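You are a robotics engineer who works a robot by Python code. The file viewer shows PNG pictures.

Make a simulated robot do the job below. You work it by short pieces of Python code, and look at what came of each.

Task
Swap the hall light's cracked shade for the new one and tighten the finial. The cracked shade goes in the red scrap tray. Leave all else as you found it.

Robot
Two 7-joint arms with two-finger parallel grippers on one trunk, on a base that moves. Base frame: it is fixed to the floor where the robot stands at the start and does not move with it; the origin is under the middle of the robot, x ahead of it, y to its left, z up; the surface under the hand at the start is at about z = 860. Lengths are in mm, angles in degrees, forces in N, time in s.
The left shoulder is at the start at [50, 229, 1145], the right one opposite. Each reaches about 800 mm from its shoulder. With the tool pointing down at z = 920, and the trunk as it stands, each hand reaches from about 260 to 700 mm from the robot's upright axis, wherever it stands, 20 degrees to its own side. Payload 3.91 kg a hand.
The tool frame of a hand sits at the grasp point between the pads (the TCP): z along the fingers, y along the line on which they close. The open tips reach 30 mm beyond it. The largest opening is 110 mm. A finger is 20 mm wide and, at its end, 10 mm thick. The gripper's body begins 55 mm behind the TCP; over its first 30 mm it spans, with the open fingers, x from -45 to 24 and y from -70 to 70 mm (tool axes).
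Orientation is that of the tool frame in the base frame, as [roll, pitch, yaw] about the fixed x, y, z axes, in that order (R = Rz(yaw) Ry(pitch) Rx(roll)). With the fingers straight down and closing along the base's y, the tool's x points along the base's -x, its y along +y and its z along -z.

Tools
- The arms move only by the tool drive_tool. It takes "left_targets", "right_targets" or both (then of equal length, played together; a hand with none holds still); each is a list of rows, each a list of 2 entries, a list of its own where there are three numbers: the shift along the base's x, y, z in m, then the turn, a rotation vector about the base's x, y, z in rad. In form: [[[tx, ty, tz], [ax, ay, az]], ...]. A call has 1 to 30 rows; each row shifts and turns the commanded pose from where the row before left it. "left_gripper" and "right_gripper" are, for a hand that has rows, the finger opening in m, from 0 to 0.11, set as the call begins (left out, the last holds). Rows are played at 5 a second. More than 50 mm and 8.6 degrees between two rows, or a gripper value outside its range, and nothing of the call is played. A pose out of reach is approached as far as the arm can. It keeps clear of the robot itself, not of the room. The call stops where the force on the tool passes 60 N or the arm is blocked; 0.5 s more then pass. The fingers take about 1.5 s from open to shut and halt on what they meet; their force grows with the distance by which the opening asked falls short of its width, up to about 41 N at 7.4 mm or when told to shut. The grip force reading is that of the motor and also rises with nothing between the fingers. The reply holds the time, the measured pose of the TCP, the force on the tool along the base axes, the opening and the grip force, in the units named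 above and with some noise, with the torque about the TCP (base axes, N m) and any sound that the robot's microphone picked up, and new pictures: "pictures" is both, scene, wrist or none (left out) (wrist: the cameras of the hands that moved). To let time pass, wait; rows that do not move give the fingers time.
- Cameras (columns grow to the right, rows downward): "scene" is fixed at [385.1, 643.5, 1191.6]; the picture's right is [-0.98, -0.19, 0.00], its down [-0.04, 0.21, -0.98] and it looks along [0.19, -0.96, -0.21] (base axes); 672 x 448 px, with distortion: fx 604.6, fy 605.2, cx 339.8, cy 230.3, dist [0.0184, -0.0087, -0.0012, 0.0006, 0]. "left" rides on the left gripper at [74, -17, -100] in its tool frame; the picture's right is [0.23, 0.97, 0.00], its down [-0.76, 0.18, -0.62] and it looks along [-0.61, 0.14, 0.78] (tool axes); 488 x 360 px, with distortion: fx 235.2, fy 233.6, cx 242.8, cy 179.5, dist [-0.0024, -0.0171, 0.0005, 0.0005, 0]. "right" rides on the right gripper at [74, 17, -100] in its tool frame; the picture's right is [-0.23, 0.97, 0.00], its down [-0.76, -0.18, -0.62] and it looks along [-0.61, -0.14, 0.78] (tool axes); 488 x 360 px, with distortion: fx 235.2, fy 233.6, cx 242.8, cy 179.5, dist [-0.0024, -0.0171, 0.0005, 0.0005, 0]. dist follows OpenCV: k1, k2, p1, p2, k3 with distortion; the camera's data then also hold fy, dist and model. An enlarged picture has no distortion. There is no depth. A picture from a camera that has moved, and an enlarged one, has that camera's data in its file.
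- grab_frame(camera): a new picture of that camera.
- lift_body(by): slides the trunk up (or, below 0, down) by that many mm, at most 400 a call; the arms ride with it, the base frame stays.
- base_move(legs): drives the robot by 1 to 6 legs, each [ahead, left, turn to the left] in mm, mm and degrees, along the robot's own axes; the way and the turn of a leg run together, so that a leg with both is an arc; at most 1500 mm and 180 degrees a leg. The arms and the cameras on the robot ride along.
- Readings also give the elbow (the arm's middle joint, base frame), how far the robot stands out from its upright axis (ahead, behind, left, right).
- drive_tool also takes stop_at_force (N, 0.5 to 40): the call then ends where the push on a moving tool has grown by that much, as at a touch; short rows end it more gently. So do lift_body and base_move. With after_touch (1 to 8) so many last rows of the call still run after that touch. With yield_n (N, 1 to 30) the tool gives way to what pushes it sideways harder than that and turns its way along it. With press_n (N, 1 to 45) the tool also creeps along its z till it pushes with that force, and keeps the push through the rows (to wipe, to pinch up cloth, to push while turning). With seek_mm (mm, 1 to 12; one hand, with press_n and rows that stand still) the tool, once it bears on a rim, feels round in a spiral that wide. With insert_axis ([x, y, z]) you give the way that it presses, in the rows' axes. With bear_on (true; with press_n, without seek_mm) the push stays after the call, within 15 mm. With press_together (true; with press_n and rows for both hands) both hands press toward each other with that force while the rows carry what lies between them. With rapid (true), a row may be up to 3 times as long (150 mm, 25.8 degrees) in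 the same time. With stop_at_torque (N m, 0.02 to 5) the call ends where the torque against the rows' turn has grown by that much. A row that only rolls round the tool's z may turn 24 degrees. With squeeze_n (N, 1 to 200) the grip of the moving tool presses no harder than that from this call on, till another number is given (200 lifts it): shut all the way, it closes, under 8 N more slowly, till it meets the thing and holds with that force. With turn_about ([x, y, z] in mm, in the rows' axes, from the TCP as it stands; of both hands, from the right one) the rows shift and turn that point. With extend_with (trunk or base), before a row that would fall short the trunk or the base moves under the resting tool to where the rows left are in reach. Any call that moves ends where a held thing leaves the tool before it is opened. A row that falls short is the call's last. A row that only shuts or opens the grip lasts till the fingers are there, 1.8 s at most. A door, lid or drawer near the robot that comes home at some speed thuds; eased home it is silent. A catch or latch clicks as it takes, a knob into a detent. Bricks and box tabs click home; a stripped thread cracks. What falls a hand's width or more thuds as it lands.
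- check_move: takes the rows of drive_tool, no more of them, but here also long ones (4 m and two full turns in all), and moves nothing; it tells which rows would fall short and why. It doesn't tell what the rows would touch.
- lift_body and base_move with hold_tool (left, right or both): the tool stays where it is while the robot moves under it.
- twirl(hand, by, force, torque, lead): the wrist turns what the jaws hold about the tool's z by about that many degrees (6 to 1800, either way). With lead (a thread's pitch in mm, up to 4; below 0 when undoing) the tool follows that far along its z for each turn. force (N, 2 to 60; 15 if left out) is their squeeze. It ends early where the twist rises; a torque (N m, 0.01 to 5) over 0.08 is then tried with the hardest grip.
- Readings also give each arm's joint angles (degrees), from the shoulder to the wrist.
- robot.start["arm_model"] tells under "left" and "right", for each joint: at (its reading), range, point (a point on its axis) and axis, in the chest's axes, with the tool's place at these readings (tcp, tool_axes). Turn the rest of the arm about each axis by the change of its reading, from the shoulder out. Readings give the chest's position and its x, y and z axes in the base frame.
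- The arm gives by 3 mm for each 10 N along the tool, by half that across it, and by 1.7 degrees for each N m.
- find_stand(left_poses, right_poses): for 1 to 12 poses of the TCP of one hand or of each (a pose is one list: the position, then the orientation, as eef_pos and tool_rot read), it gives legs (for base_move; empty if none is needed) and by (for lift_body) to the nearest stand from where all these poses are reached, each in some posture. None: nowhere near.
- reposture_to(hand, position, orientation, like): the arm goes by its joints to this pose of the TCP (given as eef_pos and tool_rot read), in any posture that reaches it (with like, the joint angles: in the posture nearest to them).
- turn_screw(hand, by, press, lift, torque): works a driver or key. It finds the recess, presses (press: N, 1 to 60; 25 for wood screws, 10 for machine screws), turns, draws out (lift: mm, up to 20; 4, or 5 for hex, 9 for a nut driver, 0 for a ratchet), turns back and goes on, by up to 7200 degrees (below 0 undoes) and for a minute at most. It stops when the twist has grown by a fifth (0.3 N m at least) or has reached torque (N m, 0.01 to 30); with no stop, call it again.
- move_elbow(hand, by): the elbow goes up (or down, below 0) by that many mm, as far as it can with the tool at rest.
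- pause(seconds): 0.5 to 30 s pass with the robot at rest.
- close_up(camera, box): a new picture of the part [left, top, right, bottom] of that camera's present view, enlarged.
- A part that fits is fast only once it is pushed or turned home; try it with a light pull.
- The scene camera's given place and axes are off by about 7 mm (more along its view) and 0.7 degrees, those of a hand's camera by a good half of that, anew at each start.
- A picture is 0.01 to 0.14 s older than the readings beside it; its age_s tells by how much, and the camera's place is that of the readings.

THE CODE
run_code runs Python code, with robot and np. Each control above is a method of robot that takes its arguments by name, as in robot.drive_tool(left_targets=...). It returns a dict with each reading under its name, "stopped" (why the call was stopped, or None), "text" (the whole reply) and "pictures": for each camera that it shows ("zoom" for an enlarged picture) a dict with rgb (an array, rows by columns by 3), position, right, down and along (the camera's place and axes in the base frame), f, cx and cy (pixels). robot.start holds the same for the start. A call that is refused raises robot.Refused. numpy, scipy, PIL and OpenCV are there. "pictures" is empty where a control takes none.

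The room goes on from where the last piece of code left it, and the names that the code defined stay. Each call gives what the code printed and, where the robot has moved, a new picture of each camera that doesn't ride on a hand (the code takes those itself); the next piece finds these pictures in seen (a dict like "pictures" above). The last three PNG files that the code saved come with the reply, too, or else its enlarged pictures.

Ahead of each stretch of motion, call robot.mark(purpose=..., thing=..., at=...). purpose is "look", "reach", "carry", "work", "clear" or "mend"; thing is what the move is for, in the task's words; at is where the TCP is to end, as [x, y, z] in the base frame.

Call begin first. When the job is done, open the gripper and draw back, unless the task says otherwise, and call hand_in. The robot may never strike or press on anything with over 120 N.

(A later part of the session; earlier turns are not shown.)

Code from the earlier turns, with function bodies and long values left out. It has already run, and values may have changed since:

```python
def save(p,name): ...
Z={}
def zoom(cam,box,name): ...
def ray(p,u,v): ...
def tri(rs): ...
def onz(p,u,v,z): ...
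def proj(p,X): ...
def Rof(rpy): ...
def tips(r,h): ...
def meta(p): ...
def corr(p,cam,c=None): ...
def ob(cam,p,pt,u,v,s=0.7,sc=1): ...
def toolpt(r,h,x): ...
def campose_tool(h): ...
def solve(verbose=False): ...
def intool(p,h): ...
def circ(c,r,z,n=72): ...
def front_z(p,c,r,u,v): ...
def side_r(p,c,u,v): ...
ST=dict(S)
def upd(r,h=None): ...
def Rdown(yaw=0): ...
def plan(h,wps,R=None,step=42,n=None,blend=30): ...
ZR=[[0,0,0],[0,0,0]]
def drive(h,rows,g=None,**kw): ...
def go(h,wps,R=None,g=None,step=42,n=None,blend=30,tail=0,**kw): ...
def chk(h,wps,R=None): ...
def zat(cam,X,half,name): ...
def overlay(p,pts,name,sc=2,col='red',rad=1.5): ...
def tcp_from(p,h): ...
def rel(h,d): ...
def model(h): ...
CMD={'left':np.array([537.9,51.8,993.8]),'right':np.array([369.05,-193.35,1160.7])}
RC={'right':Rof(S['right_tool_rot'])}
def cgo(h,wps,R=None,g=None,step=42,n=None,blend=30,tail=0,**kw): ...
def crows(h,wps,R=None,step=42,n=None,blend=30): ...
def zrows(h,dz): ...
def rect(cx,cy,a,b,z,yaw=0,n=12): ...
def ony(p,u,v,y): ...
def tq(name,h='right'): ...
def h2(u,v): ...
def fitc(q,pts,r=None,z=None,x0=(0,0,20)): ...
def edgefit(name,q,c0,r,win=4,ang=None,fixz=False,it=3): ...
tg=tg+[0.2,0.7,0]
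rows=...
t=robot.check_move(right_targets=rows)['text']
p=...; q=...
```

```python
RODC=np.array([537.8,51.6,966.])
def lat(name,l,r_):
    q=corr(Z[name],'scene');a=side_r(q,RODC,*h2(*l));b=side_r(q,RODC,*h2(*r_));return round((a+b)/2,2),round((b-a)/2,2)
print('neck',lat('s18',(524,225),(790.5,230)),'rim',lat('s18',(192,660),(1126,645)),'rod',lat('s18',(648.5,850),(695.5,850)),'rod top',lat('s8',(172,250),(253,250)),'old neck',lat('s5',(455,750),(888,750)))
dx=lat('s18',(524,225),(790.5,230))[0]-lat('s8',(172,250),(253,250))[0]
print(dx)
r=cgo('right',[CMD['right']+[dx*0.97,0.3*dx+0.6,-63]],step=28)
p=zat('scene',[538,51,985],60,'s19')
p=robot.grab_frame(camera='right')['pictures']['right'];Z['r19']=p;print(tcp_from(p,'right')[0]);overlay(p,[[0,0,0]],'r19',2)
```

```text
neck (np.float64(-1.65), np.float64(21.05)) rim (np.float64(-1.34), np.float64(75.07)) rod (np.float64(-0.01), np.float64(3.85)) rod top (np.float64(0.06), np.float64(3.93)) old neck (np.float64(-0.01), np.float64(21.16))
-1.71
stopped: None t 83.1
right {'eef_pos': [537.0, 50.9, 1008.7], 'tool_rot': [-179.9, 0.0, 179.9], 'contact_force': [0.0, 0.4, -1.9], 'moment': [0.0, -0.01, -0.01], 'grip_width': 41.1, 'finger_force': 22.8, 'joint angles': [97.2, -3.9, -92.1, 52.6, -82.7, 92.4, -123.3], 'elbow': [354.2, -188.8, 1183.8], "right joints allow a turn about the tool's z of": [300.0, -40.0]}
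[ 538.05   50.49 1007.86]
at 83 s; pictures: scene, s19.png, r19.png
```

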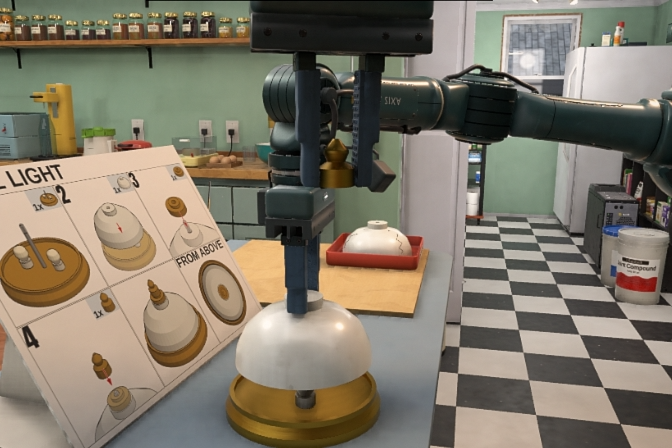

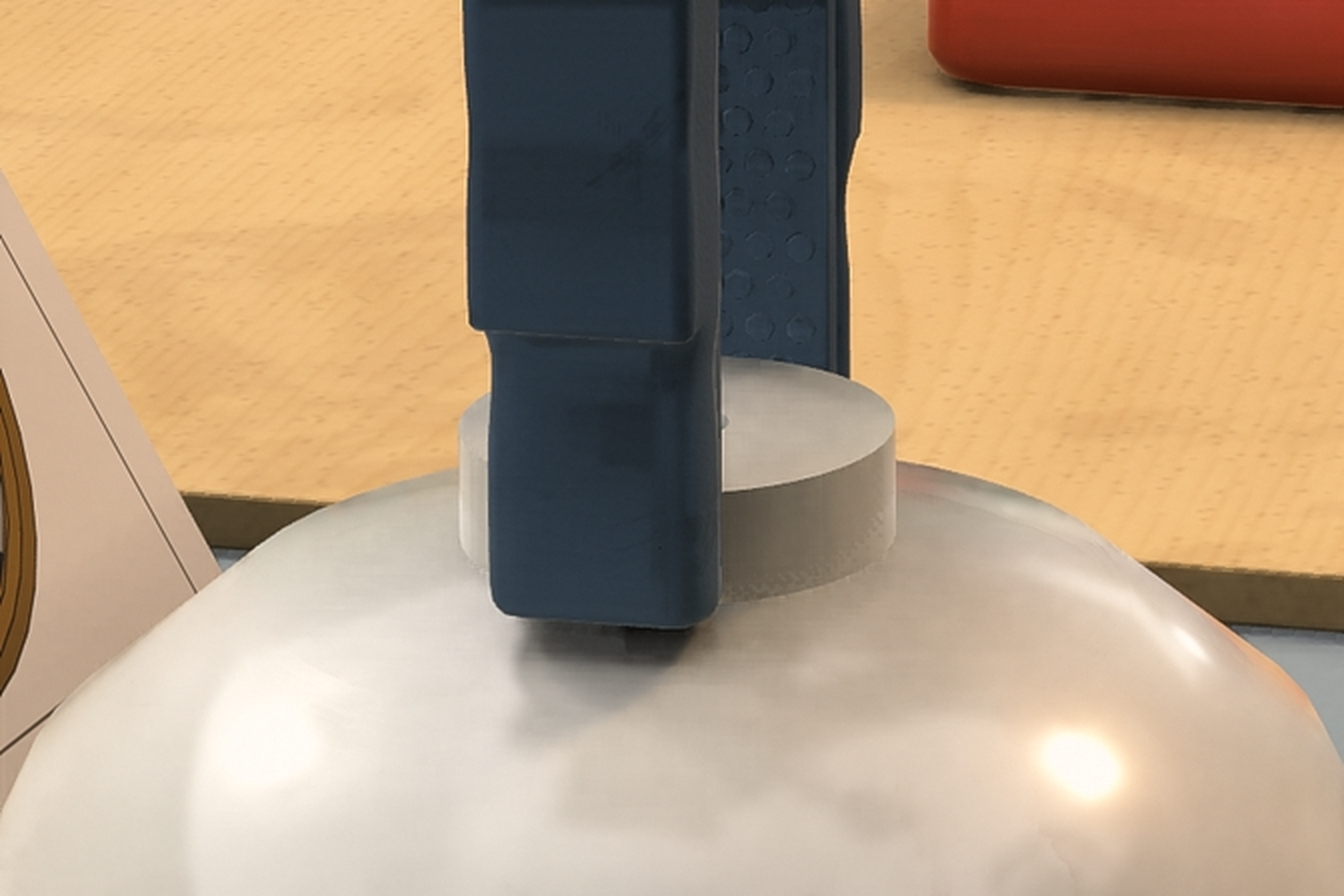

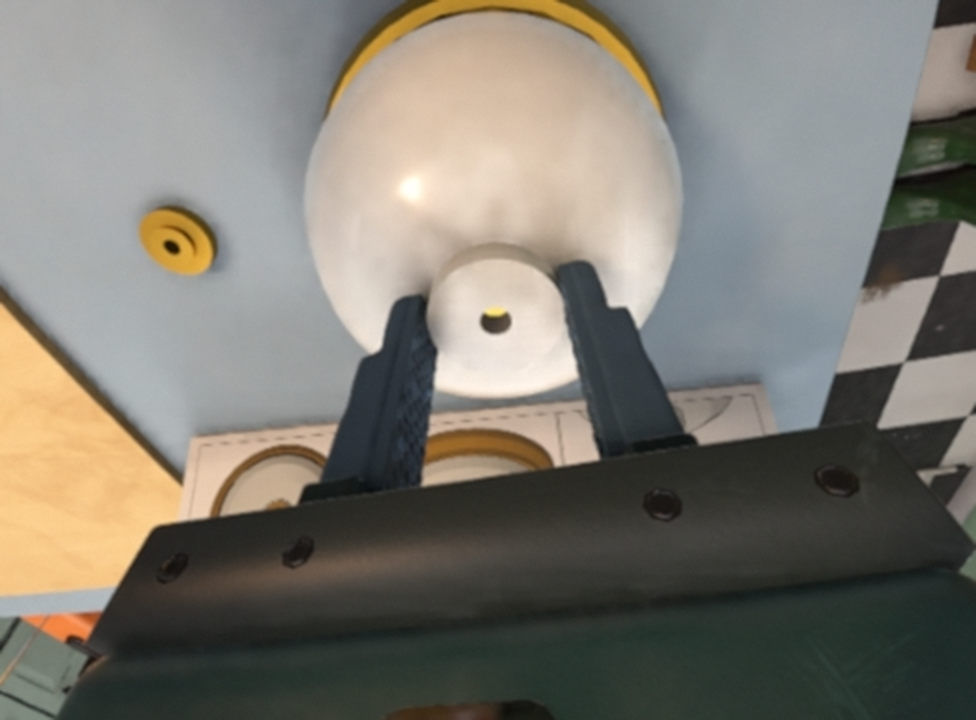

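```python
print('neck',lat('s19',(458.5,480),(896,480)))
def darkc(name,u,v,w=4):
    im=Z[name]['rgb'].astype(float)[...,0];u=int(round(u));v=int(round(v));s=im[v-w:v+w+1,u-w:u+w+1];m=np.clip((s.max()+s.min())/2-s,0,None)
    yy,xx=np.mgrid[v-w:v+w+1,u-w:u+w+1];return (m*xx).sum()/m.sum(),(m*yy).sum()/m.sum()
for nm,z in(('r11_full',971.7),('r19',1008.4)):
    q=tq(nm);uv=proj(corr(Z[nm],'right'),[525.5,-124.5,870])[0];uv=darkc(nm,*uv,6);uv=darkc(nm,*uv,6)
    print(nm,'cap',onz(q,*uv,z-870),'rim',edgefit(nm,q,[-1,0,z-881.5],81,win=2.5,ang=np.r_[-66:-25:2,25:66:2],fixz=True))
```

```text
neck (np.float64(0.78), np.float64(21.11))
r11_full cap [  11.68 -173.51  101.7 ] rim (array([-1.75,  0.07, 90.2 ]), np.float64(81.41), 42, np.float64(0.07))
r19 cap [  11.3  -173.21  138.4 ] rim (array([ -1.2 ,   1.14, 126.9 ]), np.float64(81.4), 37, np.float64(0.071))
at 83 s; pictures: none, as the robot has not moved
```

```python
CMD['right']=CMD['right']+[0.45,0.9,-3]
rows=[[[0.00045,0.0009,-0.003],[0,0,0]]]+zrows('right',[-2.5]*5+[-4]*4+[-2]*6)
r=drive('right',rows,stop_at_force=5)
p=zat('right',np.array(ST['right_eef_pos'])-[0,0,21],100,'r20');print(tcp_from(p,'right')[0])
p=zat('scene',[538,51,915],110,'s20')
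```

```text
stopped: stopped in row 16 (right hand): the force on the tool changed by as much as was asked; the commanded pose now lies on the row's line, as far along as the tool got t 86.8
right {'eef_pos': [538.0, 51.5, 971.9], 'tool_rot': [179.9, 0.0, 179.9], 'contact_force': [-0.5, -1.1, -1.2], 'moment': [0.08, -0.05, 0.01], 'grip_width': 41.7, 'finger_force': 22.9, 'joint angles': [94.7, -3.6, -95.4, 53.8, -82.9, 88.2, -122.8], 'elbow': [355.5, -189.8, 1170.5], "right joints allow a turn about the tool's z of": [300.0, -50.0]}
{'stopped in row 16 (right hand)': "the force on the tool changed by as much as was asked; the commanded pose now lies on the row's line, as far along as the tool got"}
[537.22  51.88 970.06]
at 87 s; pictures: scene, r20.png, s20.png
```

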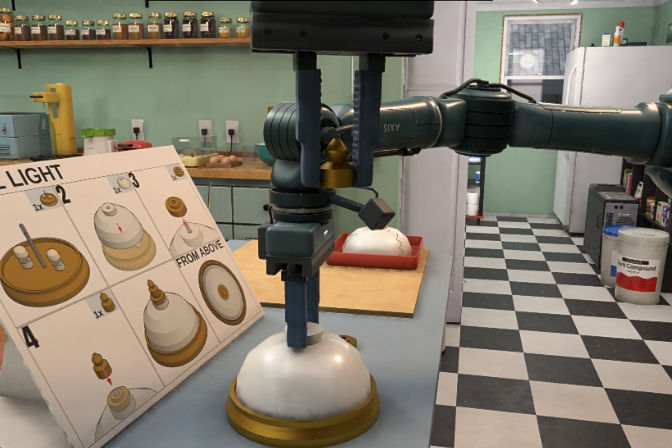

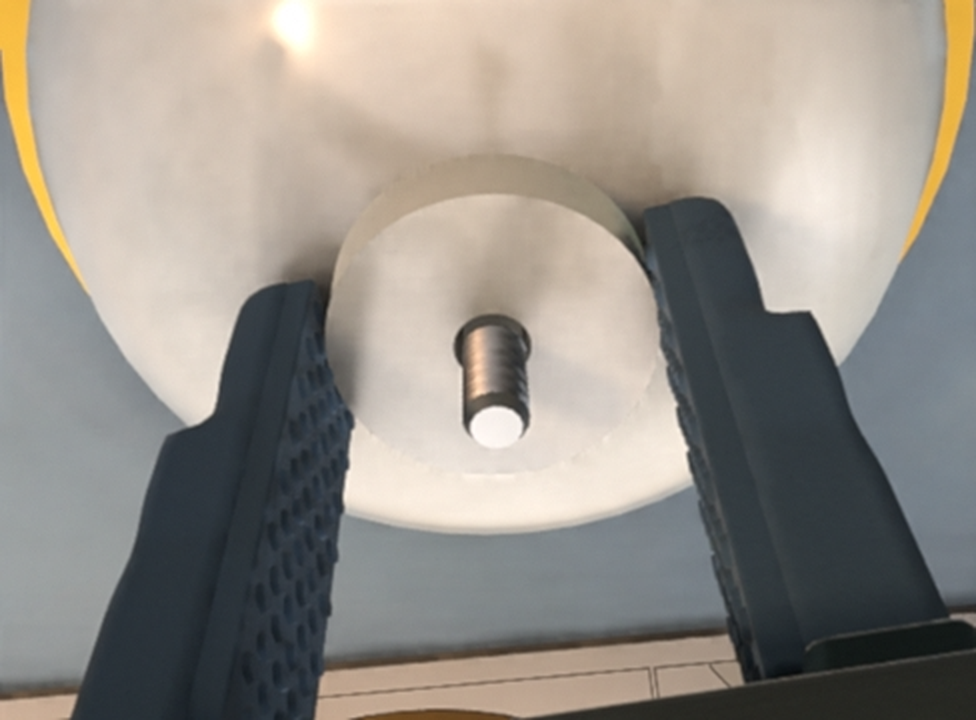

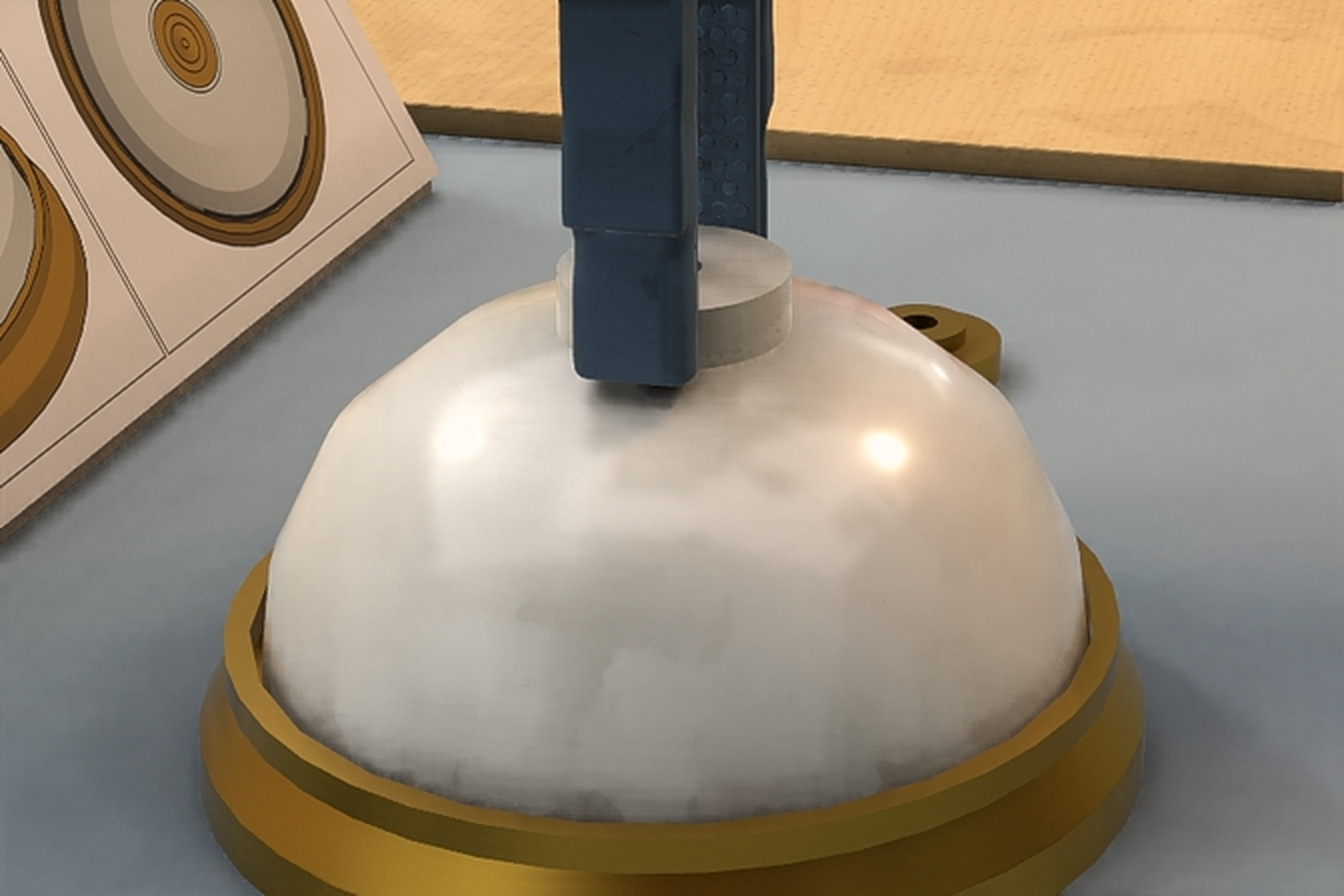

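```python
CMD['right']=np.array([537.4,51.6,971.3])
robot.mark(purpose='clear',thing='new shade',at=[537,52,971])
r=drive('right',[ZR],g=58)
p=zat('right',[538,51,950],100,'r21')
robot.mark(purpose='reach',thing='cap under the finial',at=[525,-125,890])
r=cgo('right',[[537.4,51.6,1040],[525.2,-124.6,1005],[525.2,-124.6,910]],blend=38)
p=zat('right',[525,-125,868],100,'r22');print(tcp_from(p,'right')[0])
p=zat('scene',[538,51,975],60,'s22')
for nm,z in(('r6',24),('r7',24),('r9',24),('r22',44)):
    q=tq(nm);print(nm,edgefit(nm,q,[0,0,z],18.7,win=6))
```

```text
stopped: None t 87.3
right {'eef_pos': [538.0, 51.5, 971.8], 'tool_rot': [179.9, 0.0, 179.9], 'contact_force': [-0.3, 0.0, -0.1], 'mean force': [-0.11, -0.43, 0.33], 'moment': [-0.05, 0.04, -0.03], 'grip_width': 58.3, 'finger_force': 0.0, 'joint angles': [94.7, -3.6, -95.3, 53.8, -82.9, 88.1, -122.8], 'elbow': [357.8, -190.4, 1171.2], "right joints allow a turn about the tool's z of": [300.0, -50.0]}
stopped: None t 89.8
right {'eef_pos': [524.3, -123.4, 910.0], 'tool_rot': [180.0, 0.1, 179.9], 'contact_force': [0.0, 0.1, 0.5], 'moment': [0.0, -0.03, -0.02], 'grip_width': 58.3, 'finger_force': 0.0, 'joint angles': [90.4, 27.2, -98.8, 81.6, -88.4, 81.4, -125.7], 'elbow': [335.2, -351.6, 1145.8], "right joints allow a turn about the tool's z of": [300.0, -40.0]}
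[ 525.06 -123.77  910.04]
r6 (array([-0.28, -0.51, 23.61]), 18.7, 90, np.float64(0.027))
r7 (array([-0.34,  0.04, 23.97]), 18.7, 86, np.float64(0.043))
r9 (array([-0.29,  0.56, 23.35]), 18.7, 90, np.float64(0.026))
r22 (array([-0.33, -0.03, 42.65]), 18.7, 90, np.float64(0.025))
at 90 s; pictures: scene, r21.png, r22.png, s22.png
```

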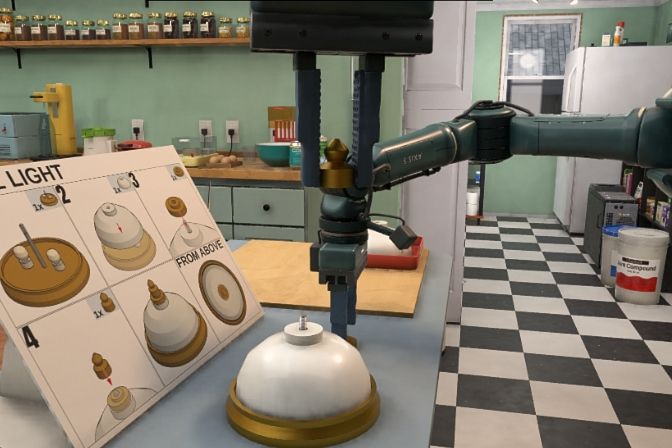

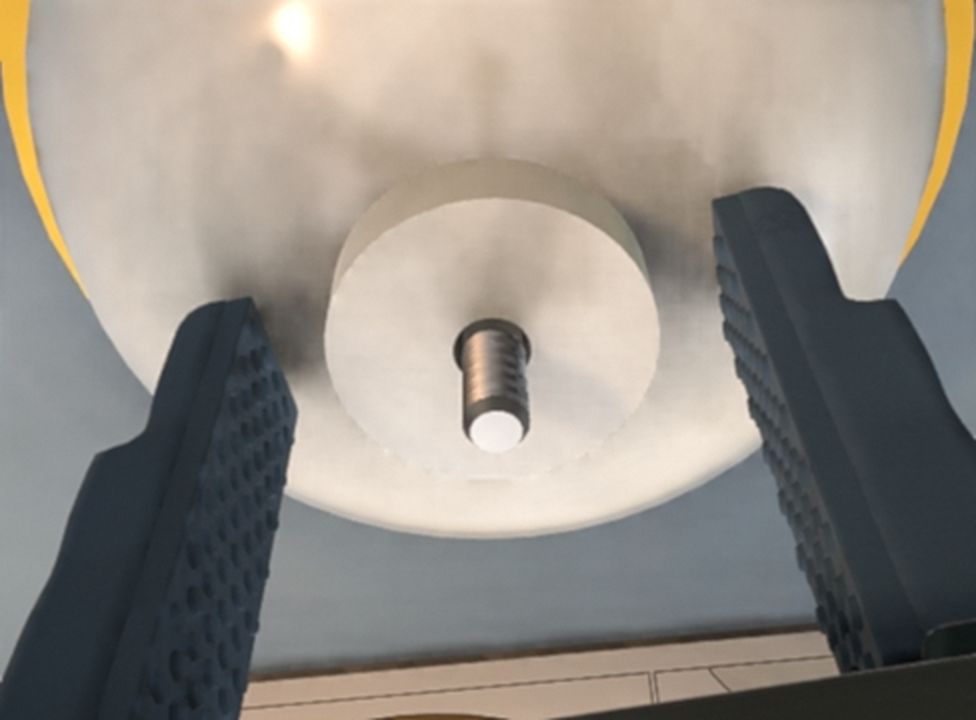

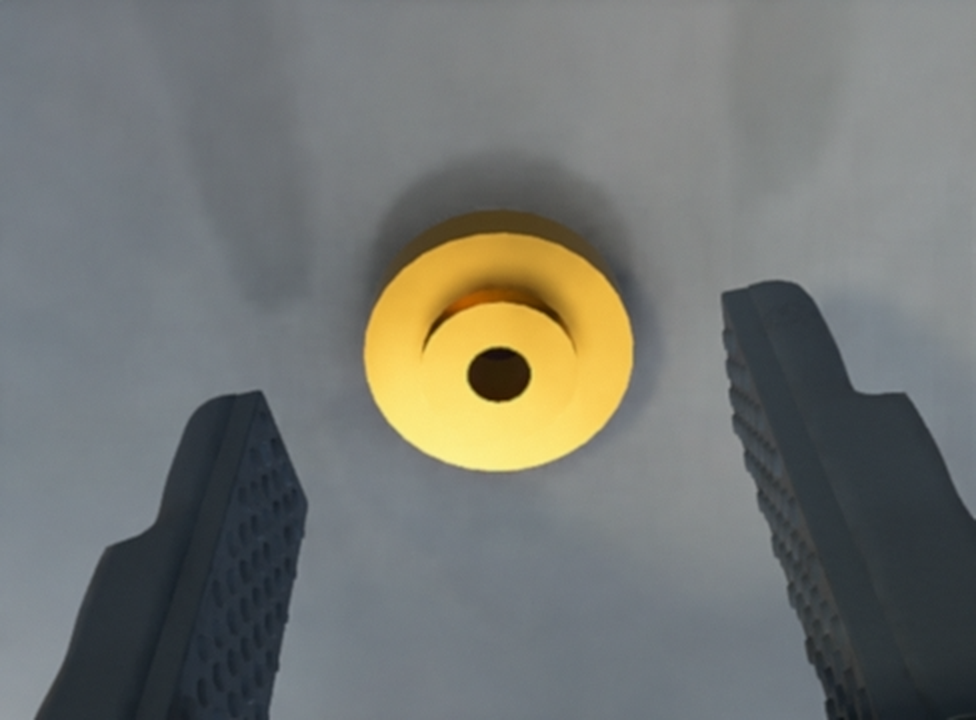

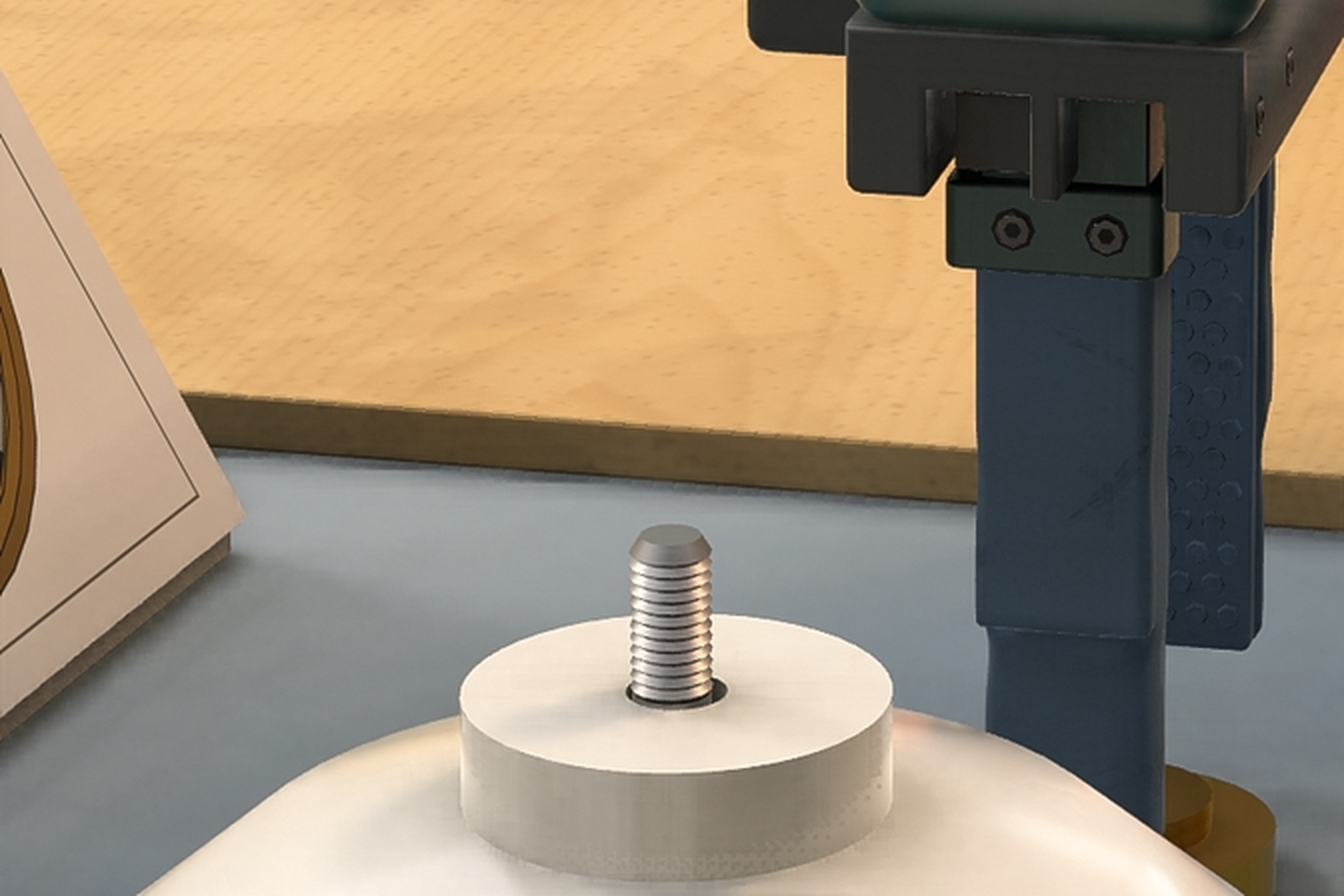

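```python
r=cgo('right',[CMD['right']+[0,0,-19]],step=14)
r=drive('right',[ZR],g=0,squeeze_n=15)
if 34<ST['right_grip_width']<39:
    robot.mark(purpose='carry',thing='cap under the finial',at=[537,52,982])
    r=cgo('right',[[525.2,-124.6,1010],[537.4,51.8,1035],[537.4,51.8,1003]],blend=45)
p=zat('right',CMD['right']-[0,0,22],100,'r23');print(tcp_from(p,'right')[0])
p=zat('scene',[538,51,975],60,'s23')
print(edgefit('r23',tq('r23'),[0,0,24],18.7,win=6))
for nm,z in(('r6_full',982.2),('r21_full',971.3),('r23_full',1003)):
    print(nm,edgefit(nm,tq(nm),[-1,0,z-881.5],81.4,win=2.5,ang=np.r_[-90:-25:2,25:90:2],fixz=True))
```

```text
stopped: None t 90.5
right {'eef_pos': [525.1, -124.2, 891.2], 'tool_rot': [180.0, 0.0, 179.9], 'contact_force': [0.1, 0.4, 0.0], 'moment': [0.02, 0.03, 0.04], 'grip_width': 58.3, 'finger_force': 0.2, 'joint angles': [88.5, 26.9, -99.5, 80.9, -89.7, 79.7, -125.9], 'elbow': [334.0, -350.5, 1137.4], "right joints allow a turn about the tool's z of": [290.0, -40.0]}
stopped: None t 92.8
right {'eef_pos': [525.2, -124.3, 890.9], 'tool_rot': [180.0, 0.0, 179.9], 'contact_force': [-0.1, 0.1, 0.2], 'mean force': [-0.02, 0.03, 0.05], 'moment': [0.01, 0.01, -0.02], 'grip_width': 35.8, 'finger_force': 12.4, 'joint angles': [88.5, 26.9, -99.5, 80.9, -89.7, 79.7, -125.9], 'elbow': [334.0, -350.5, 1137.4], "right joints allow a turn about the tool's z of": [290.0, -40.0]}
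stopped: None t 95.3
right {'eef_pos': [537.2, 53.0, 1003.1], 'tool_rot': [180.0, 0.0, 179.9], 'contact_force': [0.0, 0.5, 0.4], 'moment': [0.05, 0.02, 0.0], 'grip_width': 35.8, 'finger_force': 11.8, 'joint angles': [96.9, -4.1, -92.7, 52.7, -82.6, 91.7, -123.2], 'elbow': [357.6, -187.6, 1181.7], "right joints allow a turn about the tool's z of": [300.0, -40.0]}
[ 537.9    52.24 1002.01]
(array([-0.47,  0.08, 24.31]), 18.7, 86, np.float64(0.05))
r6_full (array([ -1.51,  -0.5 , 100.7 ]), np.float64(81.53), 65, np.float64(0.073))
r21_full (array([-1.6 , -0.14, 89.8 ]), np.float64(81.49), 66, np.float64(0.058))
r23_full (array([ -1.99,  -1.04, 121.5 ]), np.float64(81.66), 66, np.float64(0.072))
at 95 s; pictures: scene, r23.png, s23.png
```

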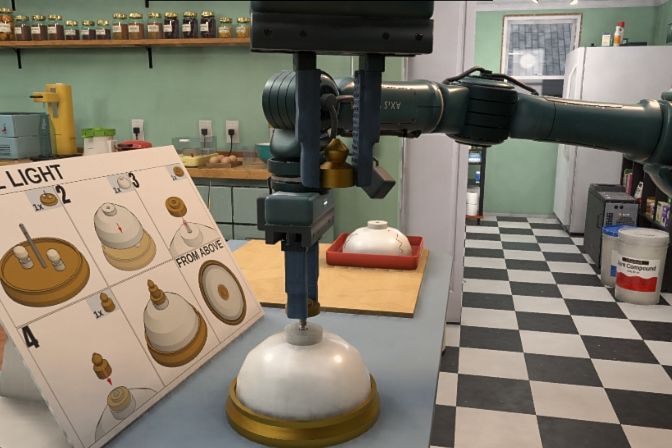

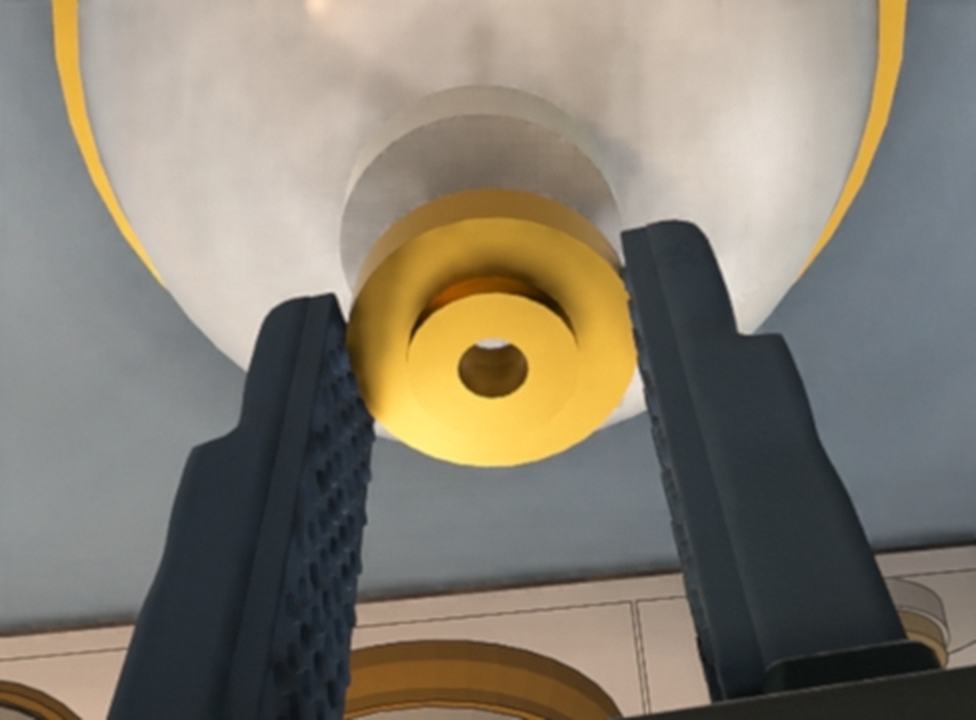

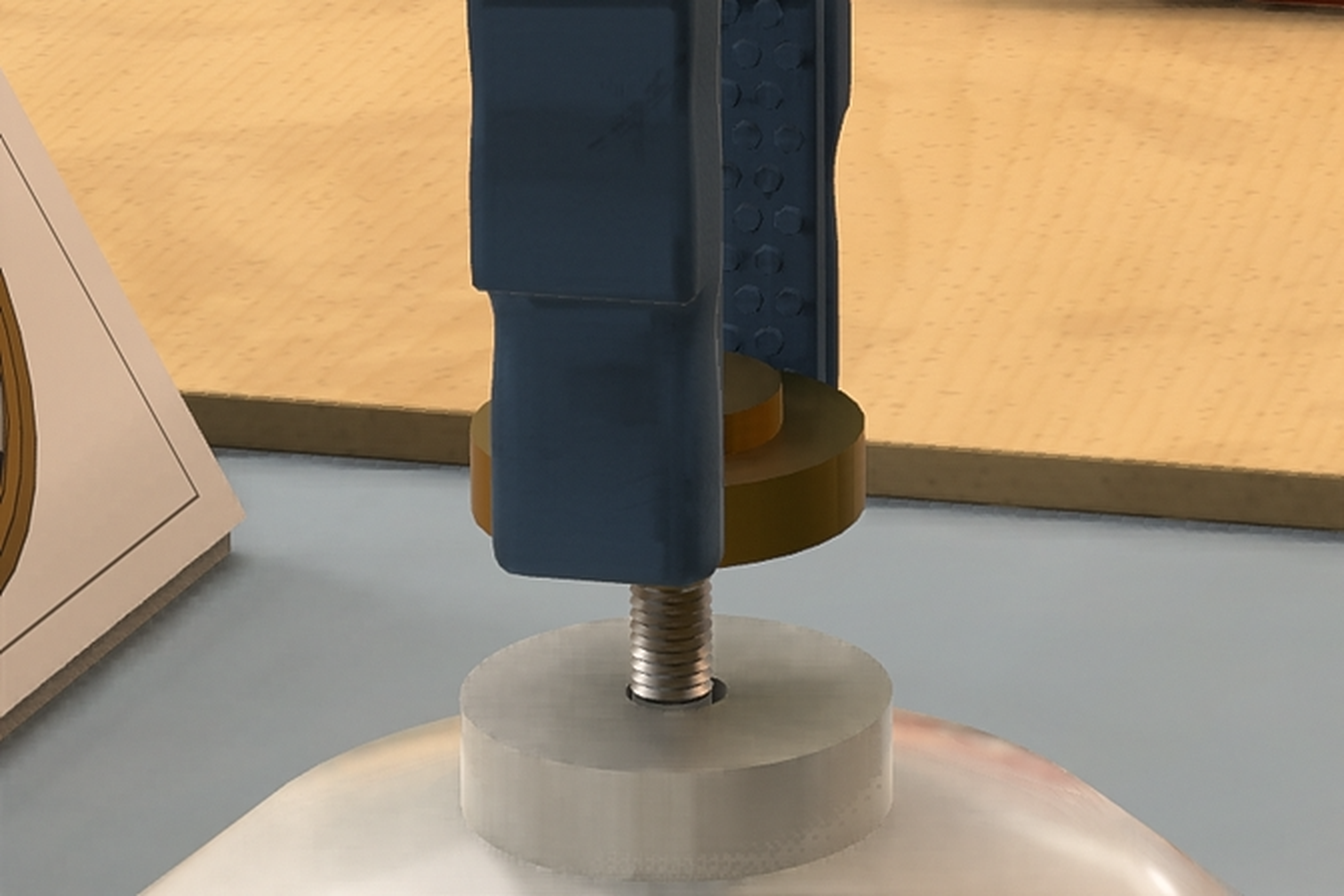

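```python
CMD['right']=CMD['right']+[0,-0.8,-2.5]
rows=[[[0,-0.0008,-0.0025],[0,0,0]]]+zrows('right',[-2.5]*6+[-1.5]*5)
r=drive('right',rows,stop_at_force=4)
p=zat('right',np.array(ST['right_eef_pos'])-[0,0,22],100,'r24');print(tcp_from(p,'right')[0])
p=zat('scene',[538,51,975],60,'s24')
p=zat('left',np.array(ST['left_eef_pos'])-[0,0,25],100,'l24')
print('finial tip in tool then/now',onz(tq('l4','left'),*h2(477,519),0))
```

```text
stopped: stopped in row 12 (right hand): the force on the tool changed by as much as was asked; the commanded pose now lies on the row's line, as far along as the tool got t 98.1
right {'eef_pos': [536.7, 51.4, 982.7], 'tool_rot': [180.0, 0.1, 179.9], 'contact_force': [-0.7, -0.1, -0.6], 'moment': [-0.02, 0.01, 0.02], 'grip_width': 35.8, 'finger_force': 12.0, 'joint angles': [95.1, -3.6, -93.6, 53.8, -83.6, 89.8, -122.7], 'elbow': [355.6, -187.5, 1171.6], "right joints allow a turn about the tool's z of": [300.0, -50.0]}
{'stopped in row 12 (right hand)': "the force on the tool changed by as much as was asked; the commanded pose now lies on the row's line, as far along as the tool got"}
[536.35  50.3  982.63]
finial tip in tool then/now [-0.15 -0.21  0.  ]
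at 98 s; pictures: scene, r24.png, s24.png, l24.png
```

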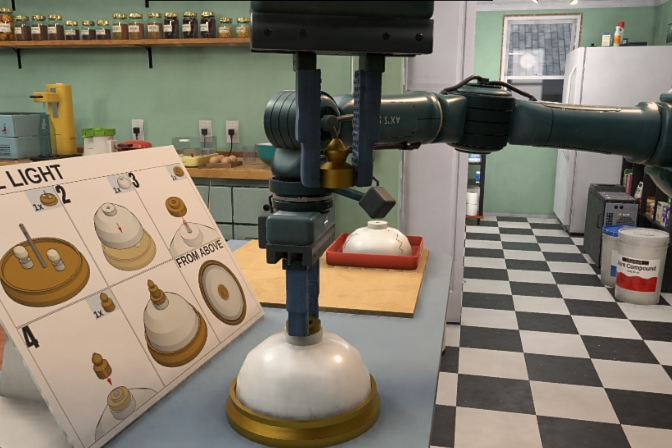

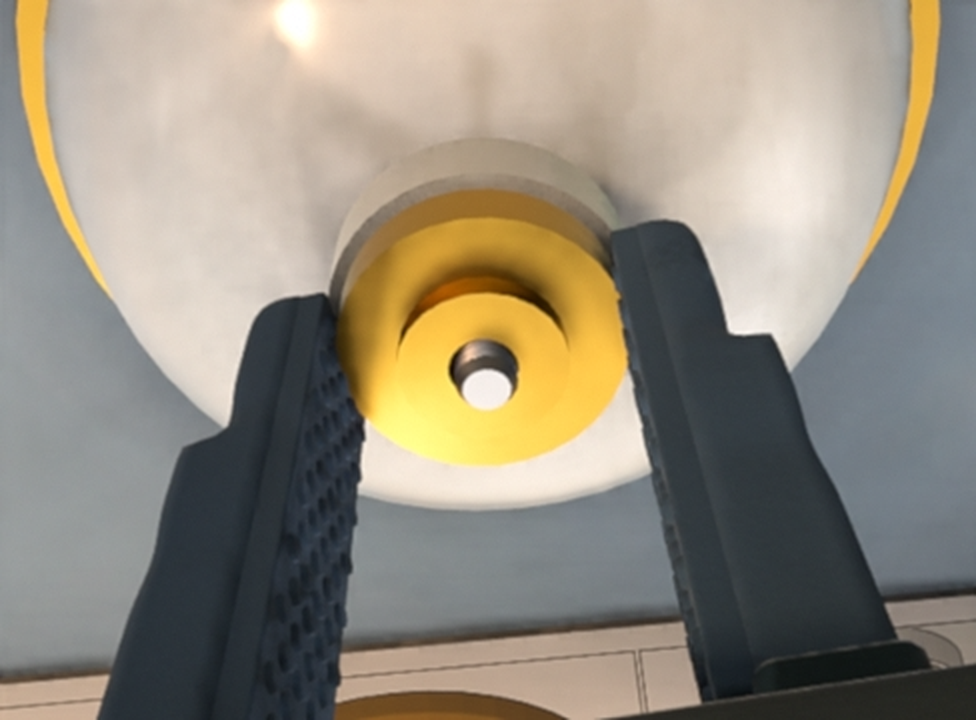

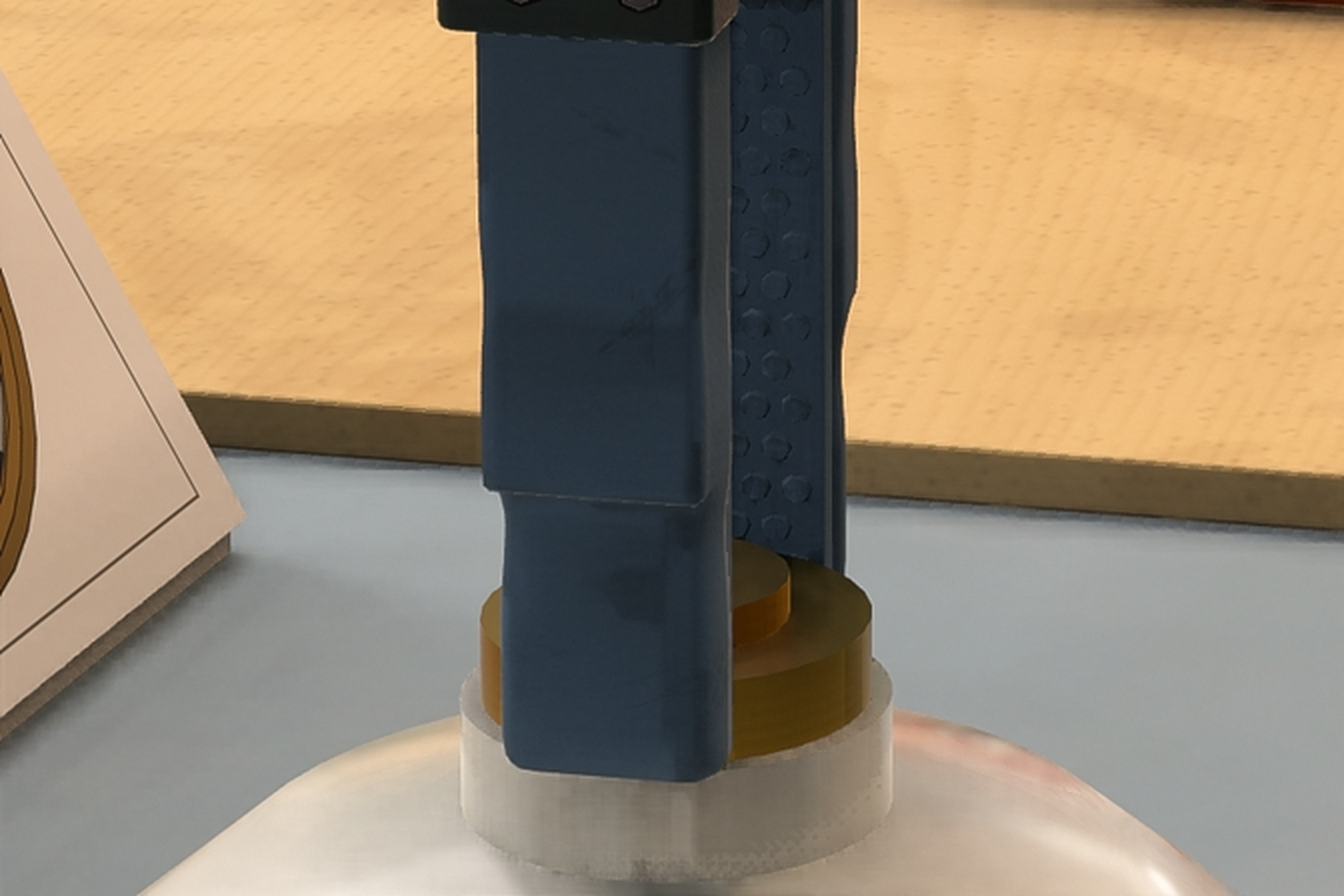

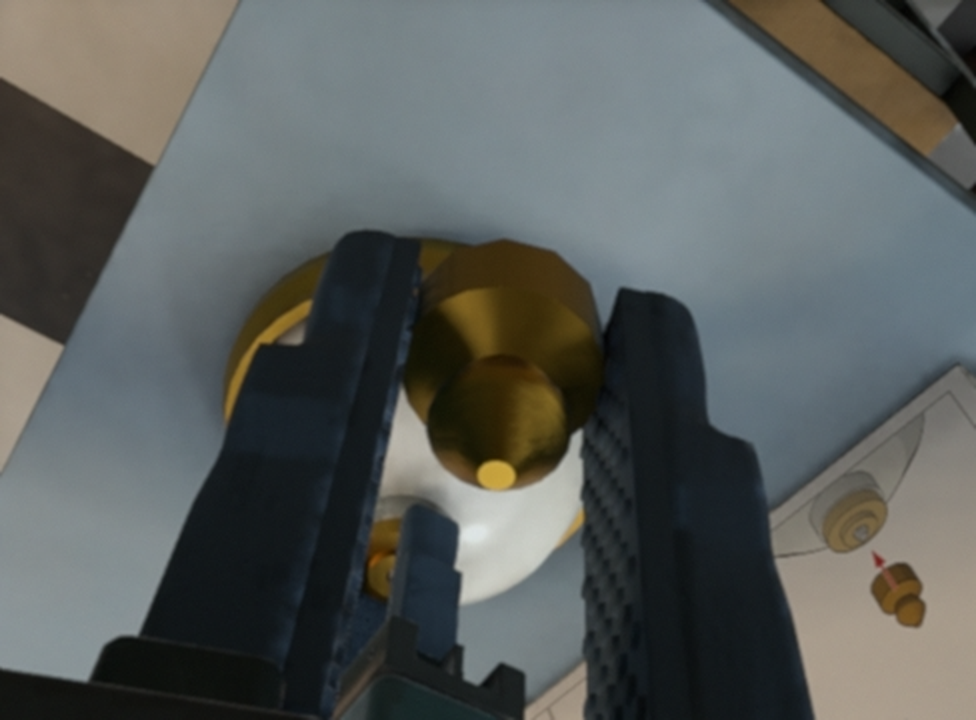

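```python
print(onz(tq('l24','left'),*h2(495,475),0))
CMD['right']=np.array([536.8,51,982.6])
robot.mark(purpose='clear',thing='cap under the finial',at=[400,-230,1130])
r=drive('right',[ZR],g=58)
r=cgo('right',[[536.8,51,1060],[400,-230,1130]],blend=40,step=46)
p=zat('scene',[538,51,975],60,'s25')
CMD['left']=np.array([459.2,259.2,1169.7]);RC['left']=Rof(ST['left_tool_rot'])
print(ST['left_eef_pos'],tcp_from(Z['l24'],'left')[0])
robot.mark(purpose='carry',thing='finial',at=[538,52,997])
rows=crows('left',[[537.6,52.4,1060],[537.6,52.4,1005]],Rof([180,0.2,108]),blend=36)
t=robot.check_move(left_targets=rows+[[[0,0,-.012],[0,0,0]]])['text'];print(t,len(rows))
if t.startswith('every'):
    r=drive('left',rows)
    p=zat('scene',[538,51,975],60,'s26')
    p=zat('left',[538,51,965],100,'l26');print(tcp_from(p,'left')[0])
    for nm,z in(('l2_full',994.2),('l3_full',994.2),('l4_full',1002.9),('l26_full',1005)):
        print(nm,edgefit(nm,tq(nm,'left'),[0,0,z-881.5],81.4,win=2.5,ang=np.r_[-90:-25:2,25:90:2],fixz=True))
```

```text
[-0.19 -0.35  0.  ]
stopped: None t 98.6
right {'eef_pos': [536.7, 51.4, 982.6], 'tool_rot': [180.0, 0.0, 179.9], 'contact_force': [0.2, -0.4, 1.0], 'mean force': [-0.25, 0.1, -0.19], 'moment': [0.0, 0.0, -0.01], 'grip_width': 57.7, 'finger_force': 0.0, 'joint angles': [95.1, -3.6, -93.6, 53.8, -83.6, 89.8, -122.7], 'elbow': [355.6, -187.5, 1171.6], "right joints allow a turn about the tool's z of": [300.0, -50.0]}
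stopped: None t 101.2
right {'eef_pos': [399.3, -228.6, 1131.4], 'tool_rot': [179.9, 0.1, 180.0], 'contact_force': [-0.6, 0.1, 0.3], 'moment': [0.04, 0.01, 0.02], 'grip_width': 57.7, 'finger_force': 0.1, 'joint angles': [113.9, 53.0, -86.6, 108.1, -68.7, 106.3, -121.3], 'elbow': [235.1, -465.2, 1230.4], "right joints allow a turn about the tool's z of": [310.0, -50.0]}
[459.0, 258.2, 1169.9] [ 459.32  261.19 1170.67]
every row is in reach 10
stopped: None t 103.7
left {'eef_pos': [536.6, 51.3, 1005.4], 'tool_rot': [-180.0, 0.3, 107.9], 'contact_force': [0.1, 0.6, -0.4], 'moment': [0.02, 0.0, 0.0], 'grip_width': 23.8, 'finger_force': 24.5, 'joint angles': [106.5, 13.5, -107.7, 71.0, -70.1, 82.5, 161.7], 'elbow': [344.0, 282.3, 1228.2], "left joints allow a turn about the tool's z of": [330.0, -10.0]}
[ 537.47   53.19 1007.12]
l2_full (array([ -0.14,   0.22, 112.7 ]), np.float64(81.43), 60, np.float64(0.078))
l3_full (array([  0.3 ,  -0.37, 112.7 ]), np.float64(81.52), 57, np.float64(0.065))
l4_full (array([ -0.28,  -1.33, 121.4 ]), np.float64(81.53), 59, np.float64(0.079))
l26_full (array([ -0.86,   0.28, 123.5 ]), np.float64(81.05), 61, np.float64(0.073))
at 104 s; pictures: scene, s25.png, s26.png, l26.png
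```

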